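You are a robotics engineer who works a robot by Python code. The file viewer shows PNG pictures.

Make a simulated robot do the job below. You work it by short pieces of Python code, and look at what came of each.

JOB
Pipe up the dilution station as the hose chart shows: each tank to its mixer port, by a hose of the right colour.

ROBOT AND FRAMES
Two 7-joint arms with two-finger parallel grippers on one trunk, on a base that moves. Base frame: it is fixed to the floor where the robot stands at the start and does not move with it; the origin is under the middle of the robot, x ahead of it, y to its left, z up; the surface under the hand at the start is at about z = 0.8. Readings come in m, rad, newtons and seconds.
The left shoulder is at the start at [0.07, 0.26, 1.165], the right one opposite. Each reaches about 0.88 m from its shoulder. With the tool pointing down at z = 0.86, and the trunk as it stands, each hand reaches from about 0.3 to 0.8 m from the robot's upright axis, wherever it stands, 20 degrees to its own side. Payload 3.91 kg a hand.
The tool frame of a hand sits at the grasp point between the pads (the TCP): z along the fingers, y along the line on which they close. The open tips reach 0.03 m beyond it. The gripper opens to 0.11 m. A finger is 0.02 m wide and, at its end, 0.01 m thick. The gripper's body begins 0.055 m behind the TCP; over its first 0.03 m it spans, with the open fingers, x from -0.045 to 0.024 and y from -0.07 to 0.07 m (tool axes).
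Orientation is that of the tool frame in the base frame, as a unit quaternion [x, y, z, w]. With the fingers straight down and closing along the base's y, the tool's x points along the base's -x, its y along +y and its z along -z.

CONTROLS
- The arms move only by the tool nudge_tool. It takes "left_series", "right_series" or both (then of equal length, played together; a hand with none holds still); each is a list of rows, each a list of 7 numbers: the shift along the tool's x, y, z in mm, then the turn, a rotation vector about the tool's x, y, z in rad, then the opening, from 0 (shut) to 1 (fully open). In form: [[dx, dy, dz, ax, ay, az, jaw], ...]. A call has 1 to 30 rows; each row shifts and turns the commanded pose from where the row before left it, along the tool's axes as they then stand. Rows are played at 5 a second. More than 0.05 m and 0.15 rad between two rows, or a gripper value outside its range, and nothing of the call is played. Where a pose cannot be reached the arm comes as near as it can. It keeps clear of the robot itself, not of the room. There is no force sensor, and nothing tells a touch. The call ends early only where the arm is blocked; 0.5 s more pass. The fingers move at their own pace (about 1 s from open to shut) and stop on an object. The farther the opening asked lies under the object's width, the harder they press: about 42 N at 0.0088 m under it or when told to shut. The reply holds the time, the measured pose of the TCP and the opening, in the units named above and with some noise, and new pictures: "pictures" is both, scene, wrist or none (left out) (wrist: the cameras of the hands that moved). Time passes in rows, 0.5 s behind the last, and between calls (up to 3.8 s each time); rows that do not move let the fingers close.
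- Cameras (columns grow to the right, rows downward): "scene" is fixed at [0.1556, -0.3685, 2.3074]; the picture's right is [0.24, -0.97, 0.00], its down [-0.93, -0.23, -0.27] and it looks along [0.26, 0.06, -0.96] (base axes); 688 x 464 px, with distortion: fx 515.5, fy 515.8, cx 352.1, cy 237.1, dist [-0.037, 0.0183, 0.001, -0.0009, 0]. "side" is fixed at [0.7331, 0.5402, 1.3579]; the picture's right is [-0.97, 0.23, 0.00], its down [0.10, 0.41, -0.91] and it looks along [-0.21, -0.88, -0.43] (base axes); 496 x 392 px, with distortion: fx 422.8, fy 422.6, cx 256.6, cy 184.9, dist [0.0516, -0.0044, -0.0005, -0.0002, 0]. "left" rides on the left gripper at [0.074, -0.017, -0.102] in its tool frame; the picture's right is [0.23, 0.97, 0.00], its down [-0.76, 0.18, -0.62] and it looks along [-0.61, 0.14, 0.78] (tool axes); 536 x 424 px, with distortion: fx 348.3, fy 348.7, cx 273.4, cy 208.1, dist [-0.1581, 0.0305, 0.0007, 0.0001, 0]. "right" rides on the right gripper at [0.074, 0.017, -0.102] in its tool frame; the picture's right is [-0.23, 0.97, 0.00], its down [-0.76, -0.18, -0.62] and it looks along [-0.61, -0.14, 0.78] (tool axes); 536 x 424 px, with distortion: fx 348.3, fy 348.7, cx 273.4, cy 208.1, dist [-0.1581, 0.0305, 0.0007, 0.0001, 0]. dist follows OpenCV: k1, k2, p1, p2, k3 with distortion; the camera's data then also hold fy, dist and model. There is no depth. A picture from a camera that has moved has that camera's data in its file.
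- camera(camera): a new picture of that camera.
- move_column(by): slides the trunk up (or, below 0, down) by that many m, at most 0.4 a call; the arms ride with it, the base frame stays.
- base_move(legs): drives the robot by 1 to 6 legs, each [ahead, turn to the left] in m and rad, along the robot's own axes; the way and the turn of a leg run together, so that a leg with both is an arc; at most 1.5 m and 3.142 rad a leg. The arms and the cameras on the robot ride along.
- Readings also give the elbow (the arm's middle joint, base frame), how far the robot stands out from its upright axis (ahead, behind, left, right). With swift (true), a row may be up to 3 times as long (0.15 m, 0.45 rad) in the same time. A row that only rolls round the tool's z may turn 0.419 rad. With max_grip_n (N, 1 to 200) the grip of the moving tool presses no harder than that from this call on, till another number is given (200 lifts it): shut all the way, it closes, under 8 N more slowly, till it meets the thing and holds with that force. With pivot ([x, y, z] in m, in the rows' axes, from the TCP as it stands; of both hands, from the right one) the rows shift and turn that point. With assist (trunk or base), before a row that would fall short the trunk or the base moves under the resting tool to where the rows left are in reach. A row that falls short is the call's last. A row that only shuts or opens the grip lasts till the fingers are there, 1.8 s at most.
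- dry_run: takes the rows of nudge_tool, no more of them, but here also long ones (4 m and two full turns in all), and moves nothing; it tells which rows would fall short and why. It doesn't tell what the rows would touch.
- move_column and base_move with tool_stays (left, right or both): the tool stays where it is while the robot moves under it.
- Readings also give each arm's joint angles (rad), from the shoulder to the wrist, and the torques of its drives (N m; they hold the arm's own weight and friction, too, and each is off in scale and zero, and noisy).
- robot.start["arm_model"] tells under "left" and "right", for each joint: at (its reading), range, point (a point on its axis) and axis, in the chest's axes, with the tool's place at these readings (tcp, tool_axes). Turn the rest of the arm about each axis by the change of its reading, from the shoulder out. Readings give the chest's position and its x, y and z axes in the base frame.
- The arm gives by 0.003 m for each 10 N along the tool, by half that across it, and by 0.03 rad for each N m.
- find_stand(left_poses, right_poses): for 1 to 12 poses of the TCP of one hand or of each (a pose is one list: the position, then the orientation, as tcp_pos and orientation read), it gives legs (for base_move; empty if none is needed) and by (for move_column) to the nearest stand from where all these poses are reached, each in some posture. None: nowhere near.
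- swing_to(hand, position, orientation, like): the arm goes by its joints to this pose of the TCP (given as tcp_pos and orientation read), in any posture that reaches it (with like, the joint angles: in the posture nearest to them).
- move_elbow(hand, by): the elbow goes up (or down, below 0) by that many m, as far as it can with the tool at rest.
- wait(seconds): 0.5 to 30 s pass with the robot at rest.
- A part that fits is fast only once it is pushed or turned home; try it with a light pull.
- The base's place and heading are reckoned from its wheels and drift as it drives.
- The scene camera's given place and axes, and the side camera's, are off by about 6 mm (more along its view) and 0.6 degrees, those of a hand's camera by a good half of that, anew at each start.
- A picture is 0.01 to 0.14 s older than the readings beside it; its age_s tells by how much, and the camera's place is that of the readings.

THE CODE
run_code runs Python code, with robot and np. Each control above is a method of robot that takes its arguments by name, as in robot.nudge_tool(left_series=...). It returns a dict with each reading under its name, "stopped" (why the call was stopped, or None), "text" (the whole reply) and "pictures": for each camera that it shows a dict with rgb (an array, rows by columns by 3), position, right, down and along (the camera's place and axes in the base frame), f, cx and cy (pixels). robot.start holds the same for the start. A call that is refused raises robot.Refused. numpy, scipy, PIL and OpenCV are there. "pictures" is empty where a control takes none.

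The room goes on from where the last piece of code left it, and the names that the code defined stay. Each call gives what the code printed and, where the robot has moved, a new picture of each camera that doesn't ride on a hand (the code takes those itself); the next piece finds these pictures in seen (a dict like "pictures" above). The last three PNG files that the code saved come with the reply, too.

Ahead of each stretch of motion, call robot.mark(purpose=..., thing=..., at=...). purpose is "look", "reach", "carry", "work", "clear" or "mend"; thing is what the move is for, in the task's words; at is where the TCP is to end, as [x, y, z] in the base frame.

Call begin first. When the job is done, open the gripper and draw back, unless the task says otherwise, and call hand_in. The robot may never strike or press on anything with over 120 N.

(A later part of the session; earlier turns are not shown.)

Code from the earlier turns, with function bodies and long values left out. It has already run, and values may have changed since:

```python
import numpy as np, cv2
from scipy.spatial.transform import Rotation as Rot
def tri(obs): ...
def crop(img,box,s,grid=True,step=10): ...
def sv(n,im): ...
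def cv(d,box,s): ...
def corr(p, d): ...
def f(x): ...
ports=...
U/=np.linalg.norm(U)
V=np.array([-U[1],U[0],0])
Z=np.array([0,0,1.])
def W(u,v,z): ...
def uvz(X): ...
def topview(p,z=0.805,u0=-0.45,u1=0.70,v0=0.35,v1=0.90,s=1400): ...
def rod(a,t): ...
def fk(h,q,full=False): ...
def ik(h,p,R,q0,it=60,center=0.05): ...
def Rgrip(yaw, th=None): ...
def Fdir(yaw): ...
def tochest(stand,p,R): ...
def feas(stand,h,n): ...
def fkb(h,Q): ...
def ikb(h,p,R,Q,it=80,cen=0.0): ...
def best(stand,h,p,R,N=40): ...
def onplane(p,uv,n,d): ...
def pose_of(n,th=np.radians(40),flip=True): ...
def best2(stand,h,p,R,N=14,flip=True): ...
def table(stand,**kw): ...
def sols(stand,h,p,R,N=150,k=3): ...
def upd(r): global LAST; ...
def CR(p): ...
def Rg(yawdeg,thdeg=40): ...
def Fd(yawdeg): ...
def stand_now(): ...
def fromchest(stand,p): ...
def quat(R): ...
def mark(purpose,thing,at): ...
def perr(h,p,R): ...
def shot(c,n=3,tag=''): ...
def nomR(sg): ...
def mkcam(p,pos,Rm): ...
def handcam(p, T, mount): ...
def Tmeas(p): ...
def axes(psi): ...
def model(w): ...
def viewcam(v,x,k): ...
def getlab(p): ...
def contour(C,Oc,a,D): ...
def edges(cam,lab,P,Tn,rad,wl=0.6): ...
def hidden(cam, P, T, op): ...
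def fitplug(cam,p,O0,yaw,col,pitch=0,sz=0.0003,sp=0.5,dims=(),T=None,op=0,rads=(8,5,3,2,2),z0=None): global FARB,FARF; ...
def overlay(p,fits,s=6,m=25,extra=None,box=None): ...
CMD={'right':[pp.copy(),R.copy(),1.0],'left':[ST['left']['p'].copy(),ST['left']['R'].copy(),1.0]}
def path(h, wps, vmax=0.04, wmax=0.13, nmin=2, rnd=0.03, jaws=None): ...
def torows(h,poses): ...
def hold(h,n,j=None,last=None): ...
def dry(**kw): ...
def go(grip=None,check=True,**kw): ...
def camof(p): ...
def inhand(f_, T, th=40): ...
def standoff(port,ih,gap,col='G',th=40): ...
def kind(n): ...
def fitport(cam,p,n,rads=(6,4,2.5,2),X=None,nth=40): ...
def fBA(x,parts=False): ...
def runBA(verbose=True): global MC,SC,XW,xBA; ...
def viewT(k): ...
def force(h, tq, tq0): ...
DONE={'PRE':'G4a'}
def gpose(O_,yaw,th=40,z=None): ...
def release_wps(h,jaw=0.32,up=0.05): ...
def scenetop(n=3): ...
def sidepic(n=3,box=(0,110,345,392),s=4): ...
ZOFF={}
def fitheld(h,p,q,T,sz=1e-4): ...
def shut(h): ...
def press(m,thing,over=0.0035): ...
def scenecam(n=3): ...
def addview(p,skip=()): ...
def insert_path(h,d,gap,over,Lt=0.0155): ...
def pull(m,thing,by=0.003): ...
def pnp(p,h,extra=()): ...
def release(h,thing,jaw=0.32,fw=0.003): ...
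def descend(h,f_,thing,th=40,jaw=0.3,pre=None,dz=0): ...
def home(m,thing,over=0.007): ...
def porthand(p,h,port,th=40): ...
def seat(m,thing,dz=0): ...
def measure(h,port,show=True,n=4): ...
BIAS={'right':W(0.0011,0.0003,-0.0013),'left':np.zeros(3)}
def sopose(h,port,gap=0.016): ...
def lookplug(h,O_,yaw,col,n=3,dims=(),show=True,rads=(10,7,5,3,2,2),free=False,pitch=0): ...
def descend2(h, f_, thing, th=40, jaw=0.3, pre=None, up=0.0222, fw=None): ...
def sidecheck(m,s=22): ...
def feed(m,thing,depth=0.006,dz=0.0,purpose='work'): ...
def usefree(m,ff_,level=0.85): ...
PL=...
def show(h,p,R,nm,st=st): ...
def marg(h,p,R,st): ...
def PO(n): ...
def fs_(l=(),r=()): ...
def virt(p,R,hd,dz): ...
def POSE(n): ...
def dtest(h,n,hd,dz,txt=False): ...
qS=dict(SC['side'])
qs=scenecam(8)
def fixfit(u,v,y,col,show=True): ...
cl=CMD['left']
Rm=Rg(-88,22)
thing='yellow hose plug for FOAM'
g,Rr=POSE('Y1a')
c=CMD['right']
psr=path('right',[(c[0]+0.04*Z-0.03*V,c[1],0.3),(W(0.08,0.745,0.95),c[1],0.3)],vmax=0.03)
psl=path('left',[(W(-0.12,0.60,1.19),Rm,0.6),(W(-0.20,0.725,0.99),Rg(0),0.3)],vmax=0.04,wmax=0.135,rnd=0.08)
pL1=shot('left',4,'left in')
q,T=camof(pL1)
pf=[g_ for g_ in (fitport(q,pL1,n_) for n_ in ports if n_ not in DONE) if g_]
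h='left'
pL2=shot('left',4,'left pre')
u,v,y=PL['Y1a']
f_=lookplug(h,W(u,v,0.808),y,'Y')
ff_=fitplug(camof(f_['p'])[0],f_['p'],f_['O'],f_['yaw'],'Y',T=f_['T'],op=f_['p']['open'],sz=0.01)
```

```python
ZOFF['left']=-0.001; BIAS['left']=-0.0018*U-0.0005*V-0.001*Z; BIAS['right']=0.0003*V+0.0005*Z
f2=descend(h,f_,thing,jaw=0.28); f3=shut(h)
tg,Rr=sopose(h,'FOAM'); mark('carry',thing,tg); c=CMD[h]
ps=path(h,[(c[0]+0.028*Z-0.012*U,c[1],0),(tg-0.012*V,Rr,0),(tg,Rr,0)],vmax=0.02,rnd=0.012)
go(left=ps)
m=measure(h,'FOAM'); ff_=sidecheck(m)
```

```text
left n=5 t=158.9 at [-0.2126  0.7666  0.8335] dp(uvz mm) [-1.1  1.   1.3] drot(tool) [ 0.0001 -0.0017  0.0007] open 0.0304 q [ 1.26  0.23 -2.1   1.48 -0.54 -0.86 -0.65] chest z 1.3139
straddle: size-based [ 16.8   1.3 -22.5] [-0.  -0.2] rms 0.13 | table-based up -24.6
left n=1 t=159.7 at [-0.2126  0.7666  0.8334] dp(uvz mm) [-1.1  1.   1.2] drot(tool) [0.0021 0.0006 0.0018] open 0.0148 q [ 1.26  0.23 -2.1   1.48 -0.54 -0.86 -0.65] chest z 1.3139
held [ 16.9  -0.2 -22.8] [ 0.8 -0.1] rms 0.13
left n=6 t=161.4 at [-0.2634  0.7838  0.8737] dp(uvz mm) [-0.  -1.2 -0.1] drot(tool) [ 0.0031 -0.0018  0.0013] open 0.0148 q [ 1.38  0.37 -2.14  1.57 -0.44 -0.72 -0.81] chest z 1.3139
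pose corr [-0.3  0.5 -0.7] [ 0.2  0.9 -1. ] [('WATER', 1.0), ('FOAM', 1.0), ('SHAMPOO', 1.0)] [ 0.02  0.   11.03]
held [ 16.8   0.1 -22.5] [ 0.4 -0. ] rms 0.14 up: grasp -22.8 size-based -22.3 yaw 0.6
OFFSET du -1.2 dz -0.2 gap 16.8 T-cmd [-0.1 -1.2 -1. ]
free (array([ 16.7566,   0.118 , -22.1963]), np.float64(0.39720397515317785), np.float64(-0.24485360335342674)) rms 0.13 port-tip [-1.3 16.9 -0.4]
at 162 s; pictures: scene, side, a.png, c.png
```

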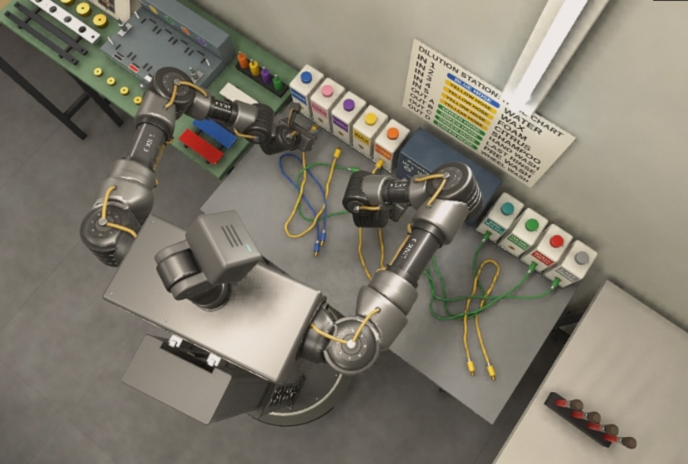

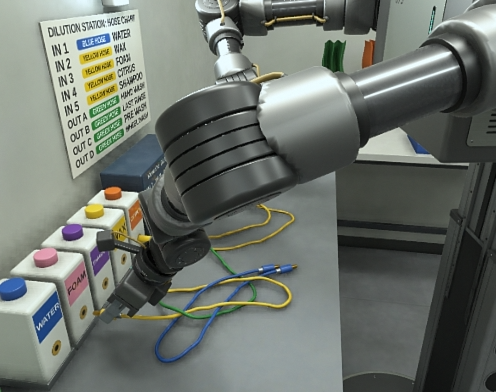

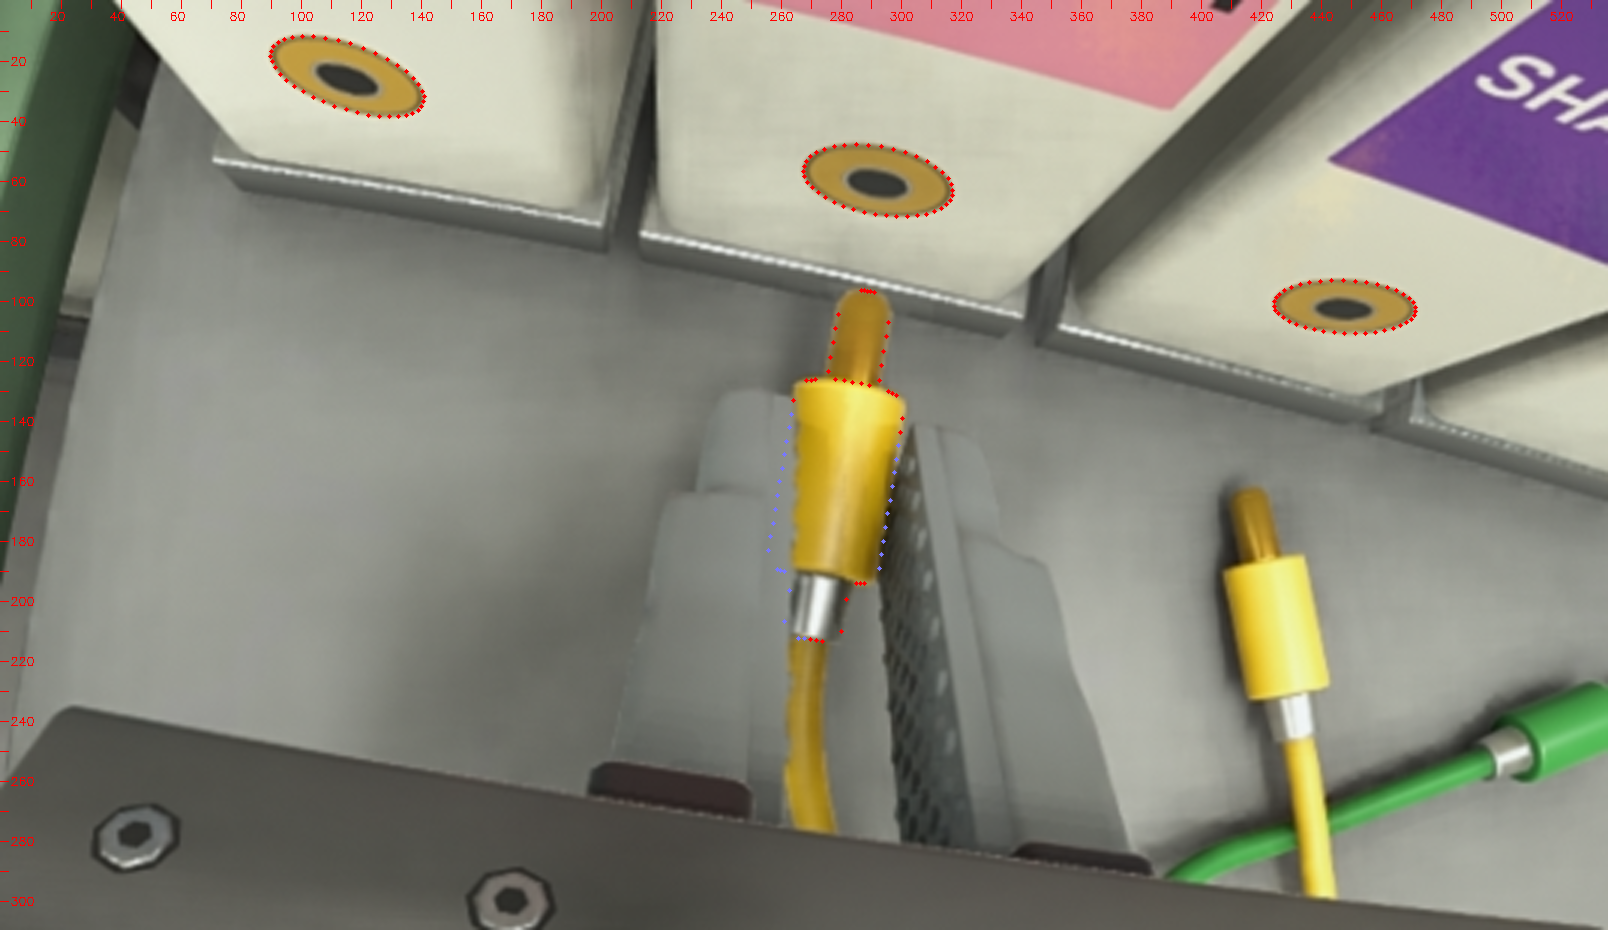

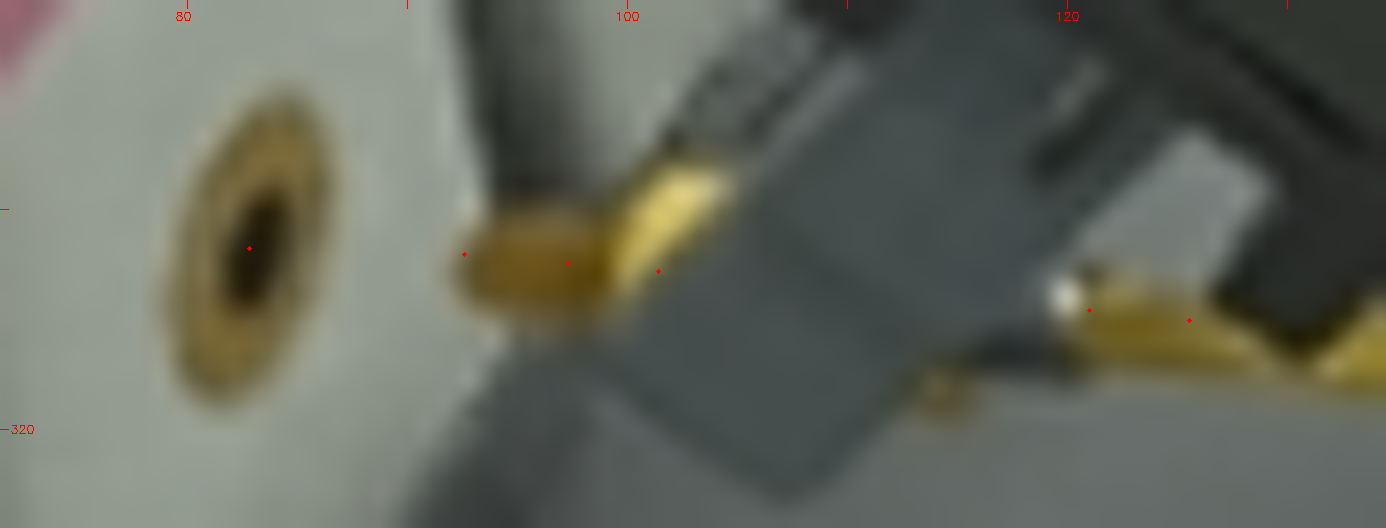

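```python
addview(m['p']); ok=seat(m,thing,dz=0.0002); print(ok)
qs=scenecam(8); sv('b.png',topview(qs,z=0.806,u0=-0.40,u1=0.14,v0=0.40,v1=0.86,s=2400))
sv('c.png',sidepic(4,(100,200,345,392),6))
```

```text
added [('WATER', [-0.0, -0.2, 11.1]), ('FOAM', [0.5, -0.4, 11.1]), ('SHAMPOO', [1.1, -0.6, 11.2])]
left n=5 t=163.3 at [-0.2645  0.8063  0.8738] dp(uvz mm) [ 0.2 -2.5 -0. ] drot(tool) [ 0.0014 -0.0021  0.0003] open 0.0148 q [ 1.38  0.34 -2.13  1.47 -0.44 -0.65 -0.84] chest z 1.316
force [-0.3  5.1 -1.6]
tip-port (u,v,z mm), if the plug has not slipped [-0.2  5.7  0.2] ['WATER', 'FOAM', 'SHAMPOO']
left n=3 t=164.4 at [-0.2655  0.8169  0.8744] dp(uvz mm) [-0.7 -7.6  0.6] drot(tool) [ 0.0021 -0.0129  0.0043] open 0.0148 q [ 1.37  0.32 -2.12  1.41 -0.45 -0.6  -0.84] chest z 1.3146
push force [ 3.4 17.2 -3.8]
seated: port in hand (array([ 29.6,   0.1, -22.7]), ['WATER', 'FOAM', 'SHAMPOO']) plug [ 16.8   0.1 -22.5]
left n=2 t=165.3 at [-0.2653  0.8165  0.8739] dp(uvz mm) [-0.6  2.6  0.1] drot(tool) [ 0.0031 -0.0018  0.0013] open 0.0148 q [ 1.38  0.33 -2.14  1.44 -0.43 -0.63 -0.83] chest z 1.3149
force change [ -5.4 -20.5   5.1] tcp moved [ 0.2 -0.4 -0.5]
pulled: port in hand (array([ 29.7,   0.2, -22.6]), ['WATER', 'FOAM', 'SHAMPOO'])
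True
at 165 s; pictures: scene, side, a.png, b.png, c.png
```

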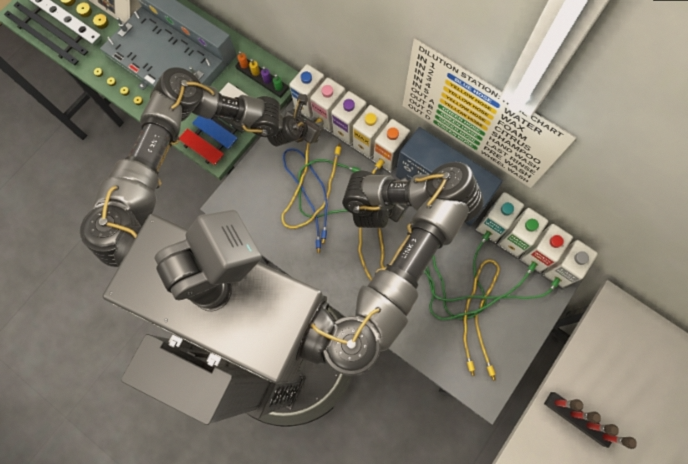

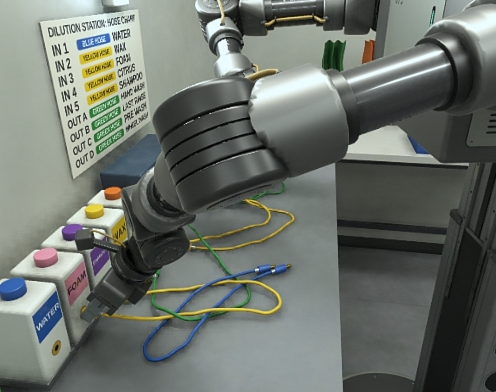

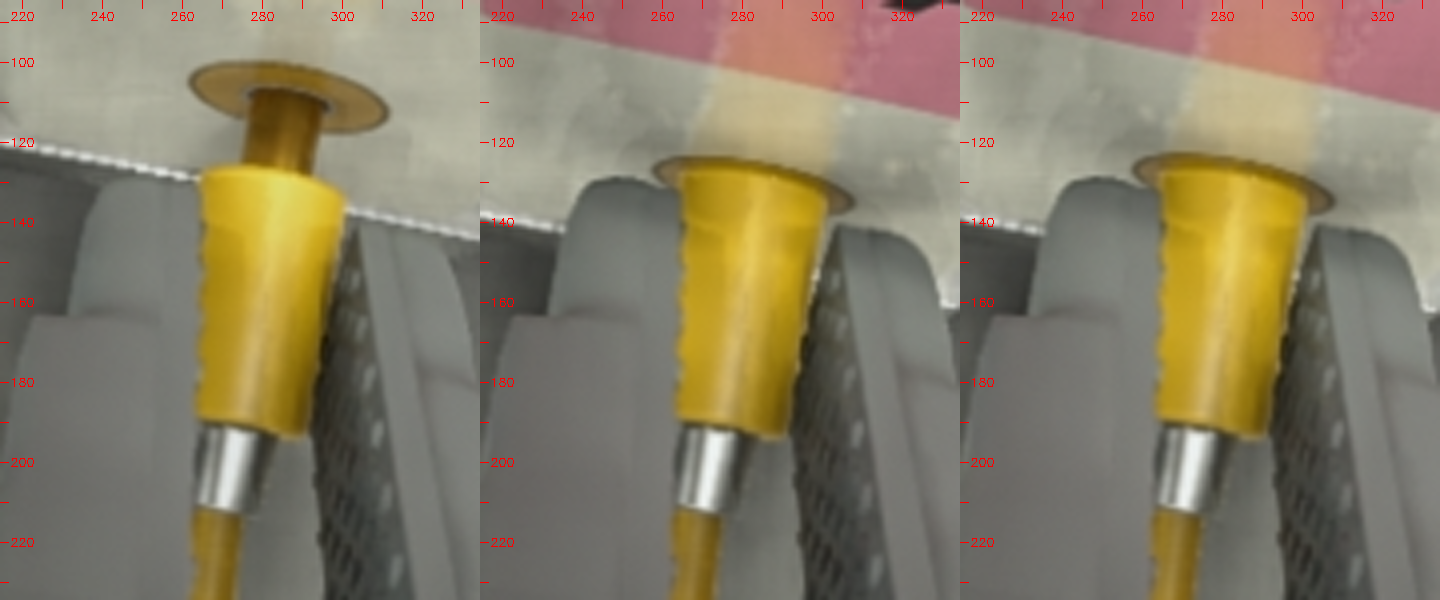

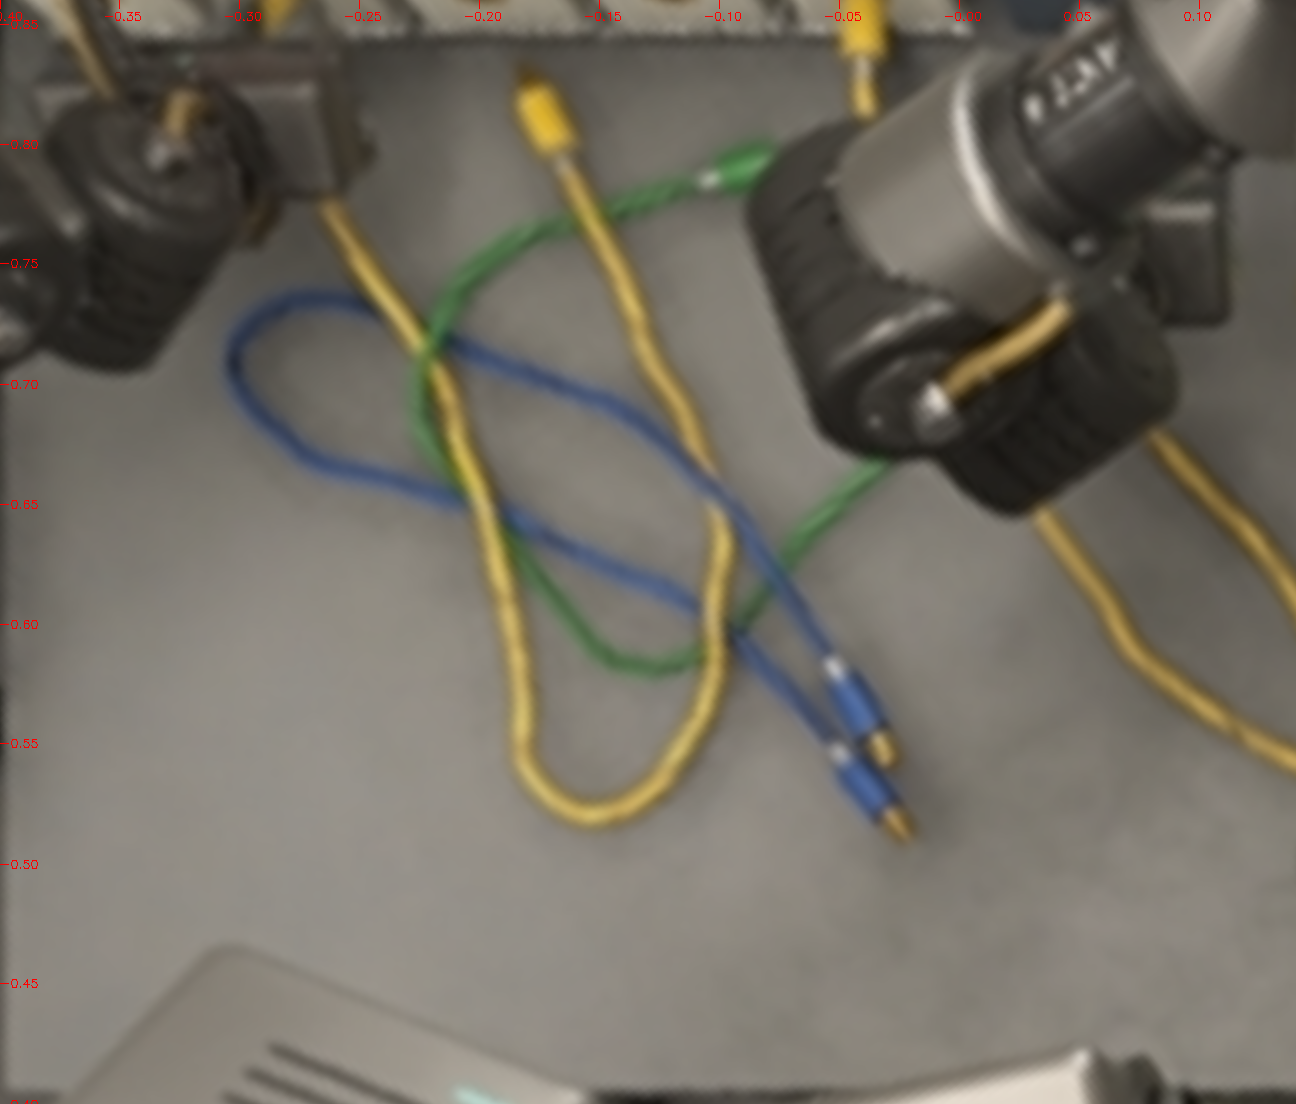

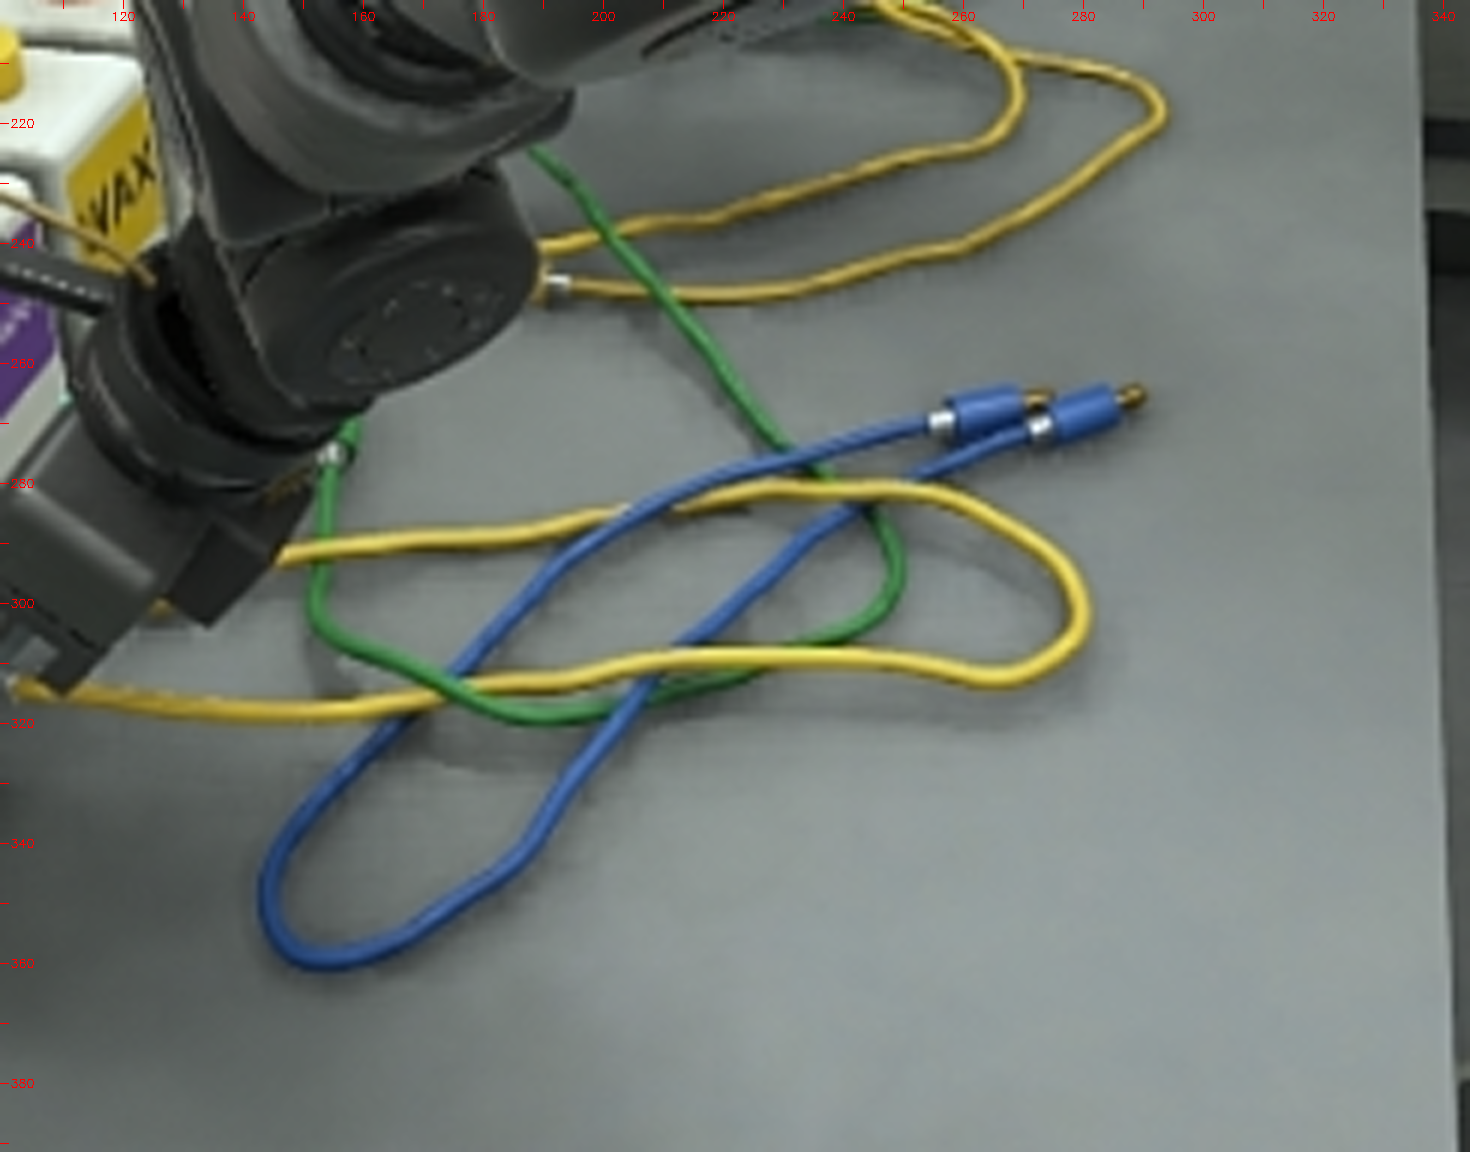

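```python
DONE['FOAM']='Y1a'; runBA(False)
qs=scenecam(8)
for nm,(u,v,y,col) in dict(Y1b=(-0.172,0.810,27,'Y'),B1=(-0.043,0.566,-148,'B'),B2=(-0.039,0.532,-143,'B')).items():
    a=fitplug(qs,qs,W(u,v,0.808),y,col,rads=(3,2,2)); PL[nm]=(uvz(a['O'])[0],uvz(a['O'])[1],a['yaw']); print(nm,PL[nm])
np.set_printoptions(precision=2,suppress=True,linewidth=200); st=stand_now()
for nm in ('B1','B2'):
    for h_ in ('left','right'): show(h_,*POSE(nm),nm,st)
show('right',*POSE('Y1b'),'Y1b',st); show('left',*POSE('IN1'),'IN1',st)
for y in (-160,-170,180,170):
    show('left',*gpose(W(-0.02,0.6,0.808),y),'B y%d'%y,st)
np.set_printoptions(precision=4,suppress=True,linewidth=200)
```

```text
Y1b (np.float64(-0.1713243189491427), np.float64(0.8069486207712441), np.float64(23.739360111157257))
B1 (np.float64(-0.04205872065209269), np.float64(0.5652597586432552), np.float64(-149.9160161987648))
B2 (np.float64(-0.0377699343674453), np.float64(0.5315913720973378), np.float64(-141.90167737524237))
B1 left [([1.37, -0.15, -2.39, 1.2, -0.57, 0.74, -2.84], 0.16), ([1.09, -0.09, -1.72, 0.93, -1.37, 0.36, 2.89], 0.1)]
B1 right [([1.25, -0.34, -2.33, 0.83, -1.34, 0.74, 2.39], 0.06)]
B2 left [([1.31, -0.01, -2.23, 1.4, -0.65, 0.5, -2.76], 0.24)]
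B2 right [([1.25, -0.34, -2.26, 1.0, -1.36, 0.6, 2.42], 0.07)]
Y1b right [([0.85, 0.04, -1.41, 1.18, -0.35, -0.99, -1.58], 0.45), ([0.35, -0.36, -0.46, 1.15, 0.54, -0.86, 2.9], 0.04)]
IN1 left [([0.91, -0.29, -1.21, 1.01, -0.42, -1.2, -1.67], 0.11)]
B y-160 left [([1.26, -0.39, -2.44, 0.69, -0.94, 1.02, 2.99], 0.01)]
B y-170 left []
B y180 left []
B y170 left []
at 165 s; pictures: none, as the robot has not moved
```

```python
release('left',thing,jaw=0.3,fw=0.0025)
thing='yellow hose plug for IN 3'; g,Rr=POSE('Y1b'); mark('reach',thing,g)
c=CMD['left']; psl=path('left',[(c[0]+0.045*Z-0.035*V,c[1],0.3),(W(-0.33,0.70,1.0),Rg(-45),0.3)],vmax=0.035,wmax=0.13)
psr=path('right',[(W(-0.05,0.745,0.935),Rg(12),0.3),(g+0.06*Z,Rr,0.3)],vmax=0.033,rnd=0.04)
print(len(psl),len(psr)); psr=hold('right',2)+psr
go(left=psl,right=psr)
h='right'; u,v,y=PL['Y1b']; f_=lookplug(h,W(u,v,0.808),y,'Y')
ff_=fitplug(camof(f_['p'])[0],f_['p'],f_['O'],f_['yaw'],'Y',T=f_['T'],op=f_['p']['open'],sz=0.01,sp=10); print('size-based',uvz(ff_['O']),ff_['pitch'])
```

```text
left n=2 t=165.8 at [-0.266   0.8155  0.8723] dp(uvz mm) [-1.3 -1.  -1.5] drot(tool) [ 0.0031 -0.0018  0.0013] open 0.0333 q [ 1.38  0.32 -2.14  1.43 -0.43 -0.63 -0.83] chest z 1.3135
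10 10
left n=12 t=168.7 at [-0.3301  0.701   0.9981] dp(uvz mm) [-0.1  1.  -1.9] drot(tool) [ 0.0038 -0.0023  0.001 ] open 0.0333 q [ 1.64  0.87 -2.13  1.9  -0.38 -0.09 -1.64] chest z 1.3125
right n=12 t=168.7 at [-0.1634  0.7931  0.8939] dp(uvz mm) [1.2 1.5 2.7] drot(tool) [0.0029 0.0061 0.0002] open 0.0328 q [ 1.44 -0.12 -2.19  1.32 -0.71 -0.65 -0.37] chest z 1.3125
plug [-0.1707  0.808   0.8082] yaw 25.0 pitch -3.7 rms 0.24 used 60 T-cmd [1.2 1.9 1. ]
size-based [-0.1704  0.8077  0.8104] -5.172105918408733
at 169 s; pictures: scene, side, a.png
```

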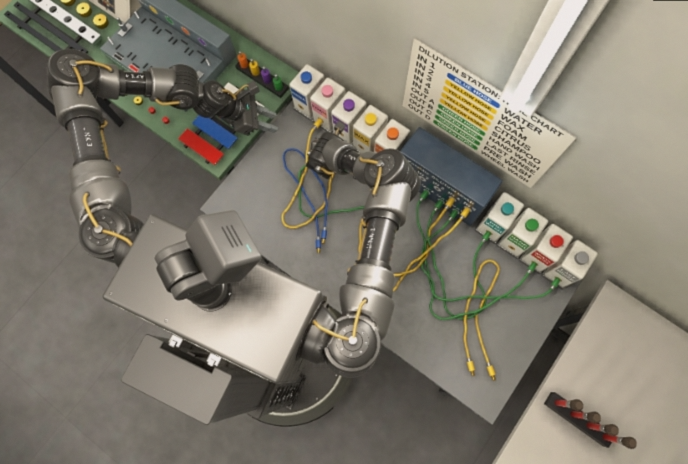

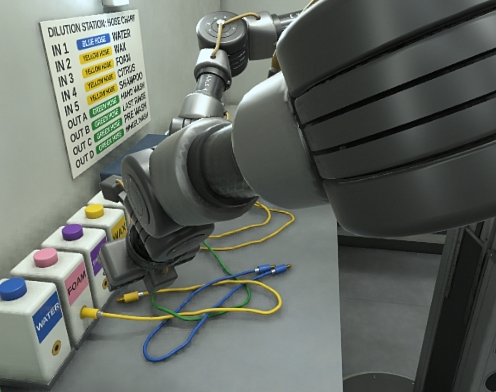

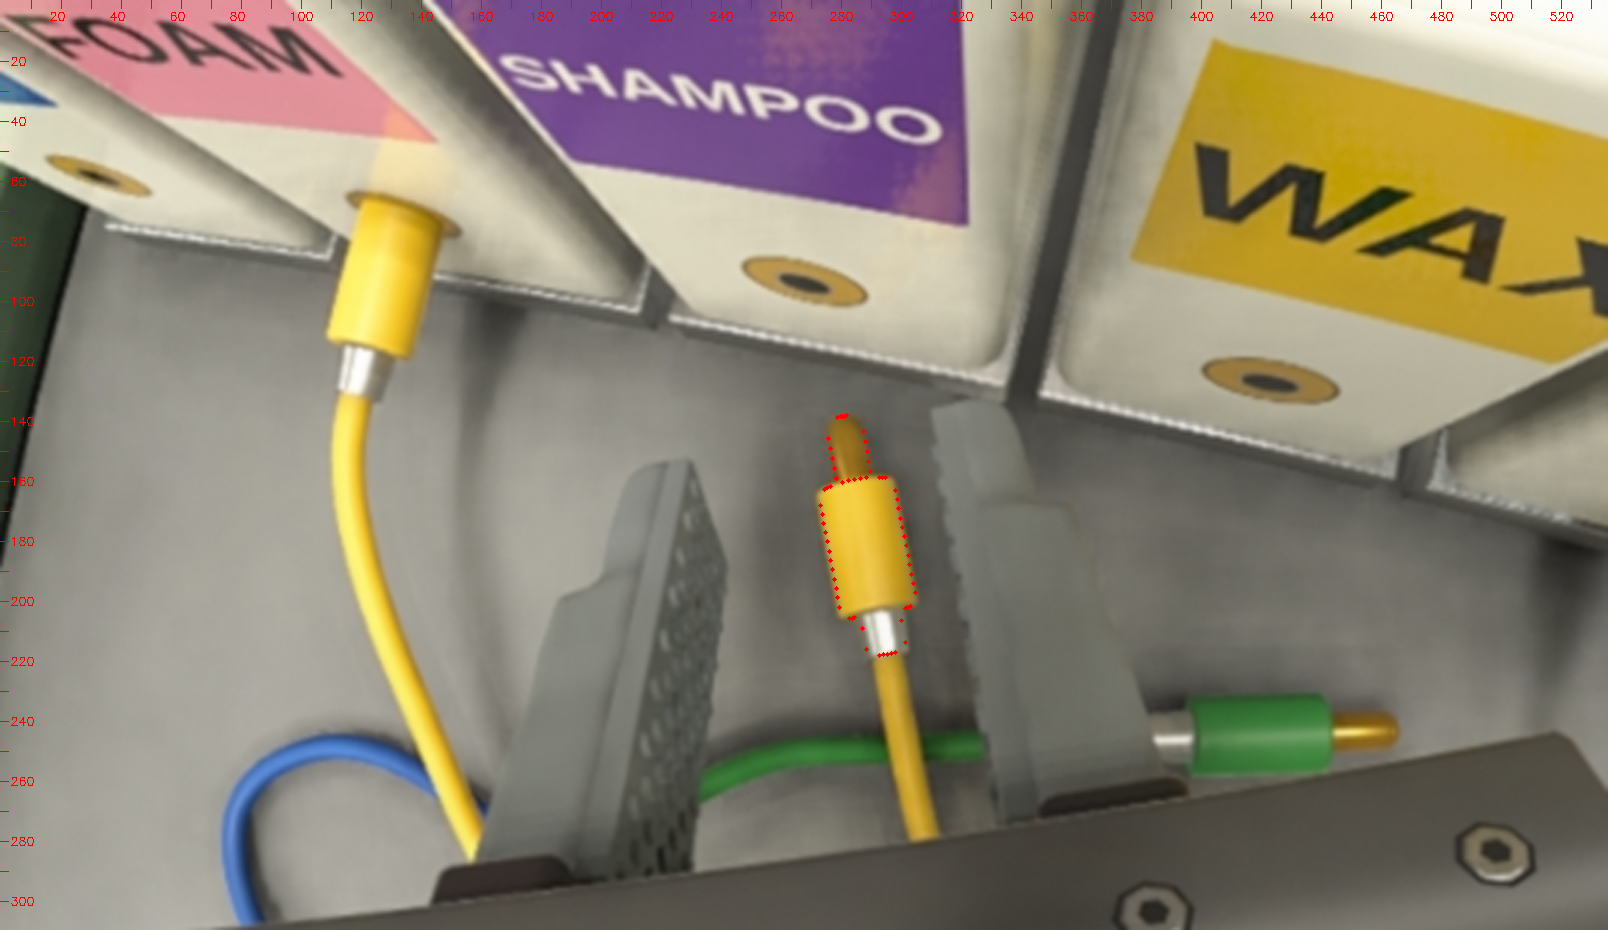

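```python
print('elbows',uvz(np.array(LAST['left_elbow'])),uvz(np.array(LAST['right_elbow'])))
ff_['T']=f_['T']; ff_['p']=f_['p']; ff_['O'][2]=0.8097
f2=descend2(h,ff_,thing,jaw=0.27)
sv('a.png',overlay(f2['p'],[f2],3,box=(0,0,536,310)))
```

```text
elbows [-0.5855  0.4253  1.3144] [0.0962 0.6737 1.247 ]
finger low 0.8034600211423004
right n=5 t=170.1 at [-0.1625  0.7946  0.8362] dp(uvz mm) [2.9 2.1 3.9] drot(tool) [-0.0033  0.0014  0.0017] open 0.0302 q [ 1.29 -0.13 -2.14  1.1  -0.65 -0.55 -0.59] chest z 1.3155
straddle: world pitch -5.2, level at tilt 40.0 [ 16.8   0.3 -23. ] [ 0.3 -0. ] rms 0.20
at 170 s; pictures: scene, side, a.png
```

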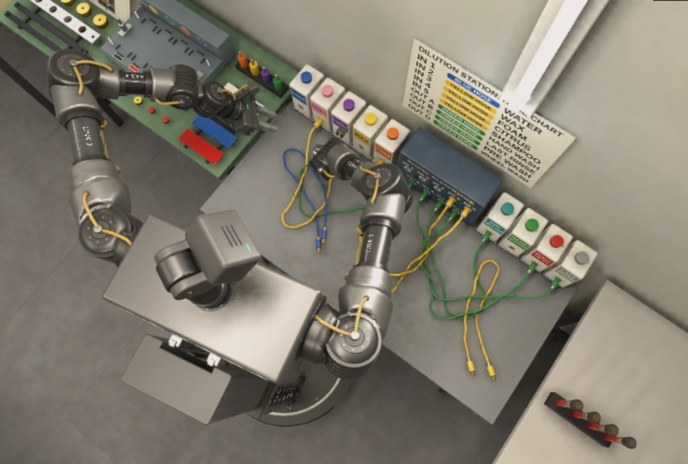

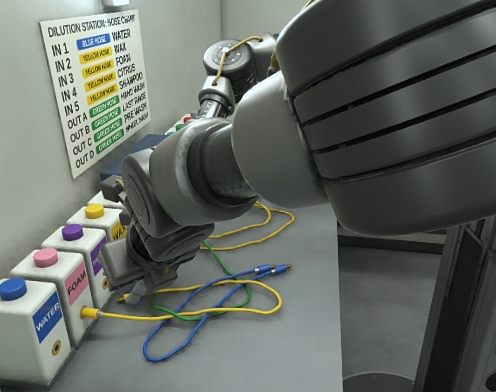

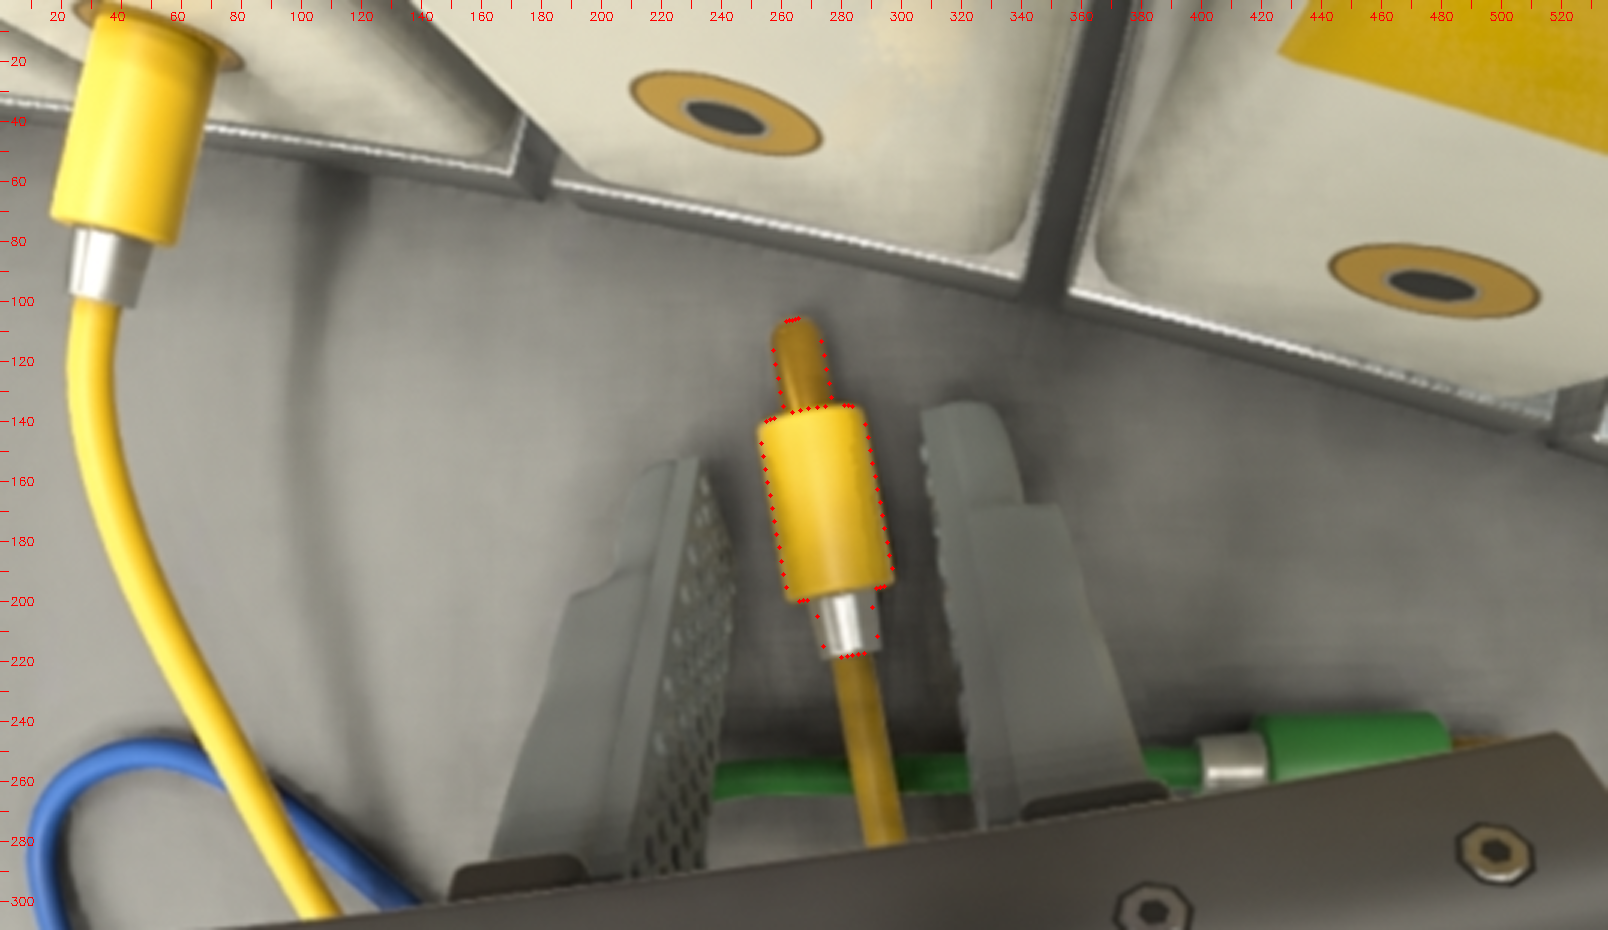

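```python
f3=shut(h)
tg,Rr=sopose(h,'IN3'); mark('carry',thing,tg); c=CMD[h]
ps=path(h,[(c[0]+0.055*Z-0.015*V+0.01*U,Rg(18,38),0),(W(-0.05,0.74,0.945),Rg(0),0),(W(0.09,0.715,0.965),Rr,0),(W(0.152,0.745,0.95),Rr,0),(tg,Rr,0)],vmax=0.03,rnd=0.03)
go(right=ps)
m=measure(h,'IN3')
qs=scenecam(8); sv('b.png',topview(qs,z=0.806,u0=-0.40,u1=0.24,v0=0.40,v1=0.86,s=2300))
sv('c.png',sidepic(4,(100,200,345,392),6))
```

```text
right n=1 t=170.6 at [-0.1626  0.7948  0.836 ] dp(uvz mm) [2.8 2.3 3.7] drot(tool) [-0.0033  0.0014  0.0017] open 0.0145 q [ 1.29 -0.13 -2.14  1.1  -0.65 -0.55 -0.59] chest z 1.3154
held [ 16.5  -0.1 -23. ] [0.1 0.1] rms 0.13
right n=17 t=175.3 at [0.16   0.7848 0.9341] dp(uvz mm) [ 0.5 -0.7  1.5] drot(tool) [ 0.0005  0.0007 -0.0017] open 0.0145 q [ 1.54  0.58 -2.18  2.01 -0.97 -0.98 -0.03] chest z 1.3145
pose corr [0.1 1.2 0.6] [ 0.8  1.  -0.9] [('IN1', 1.0), ('IN2', 1.0), ('IN3', 1.0)] [-0.01 -0.05 12.14]
held [ 16.4   0.3 -23.2] [-0.7 -0.2] rms 0.13 up: grasp -23.0 size-based -23.5 yaw -0.6
OFFSET du -0.3 dz -1.0 gap 15.8 T-cmd [0.4 0.6 1.8]
at 175 s; pictures: scene, side, a.png, b.png, c.png
```

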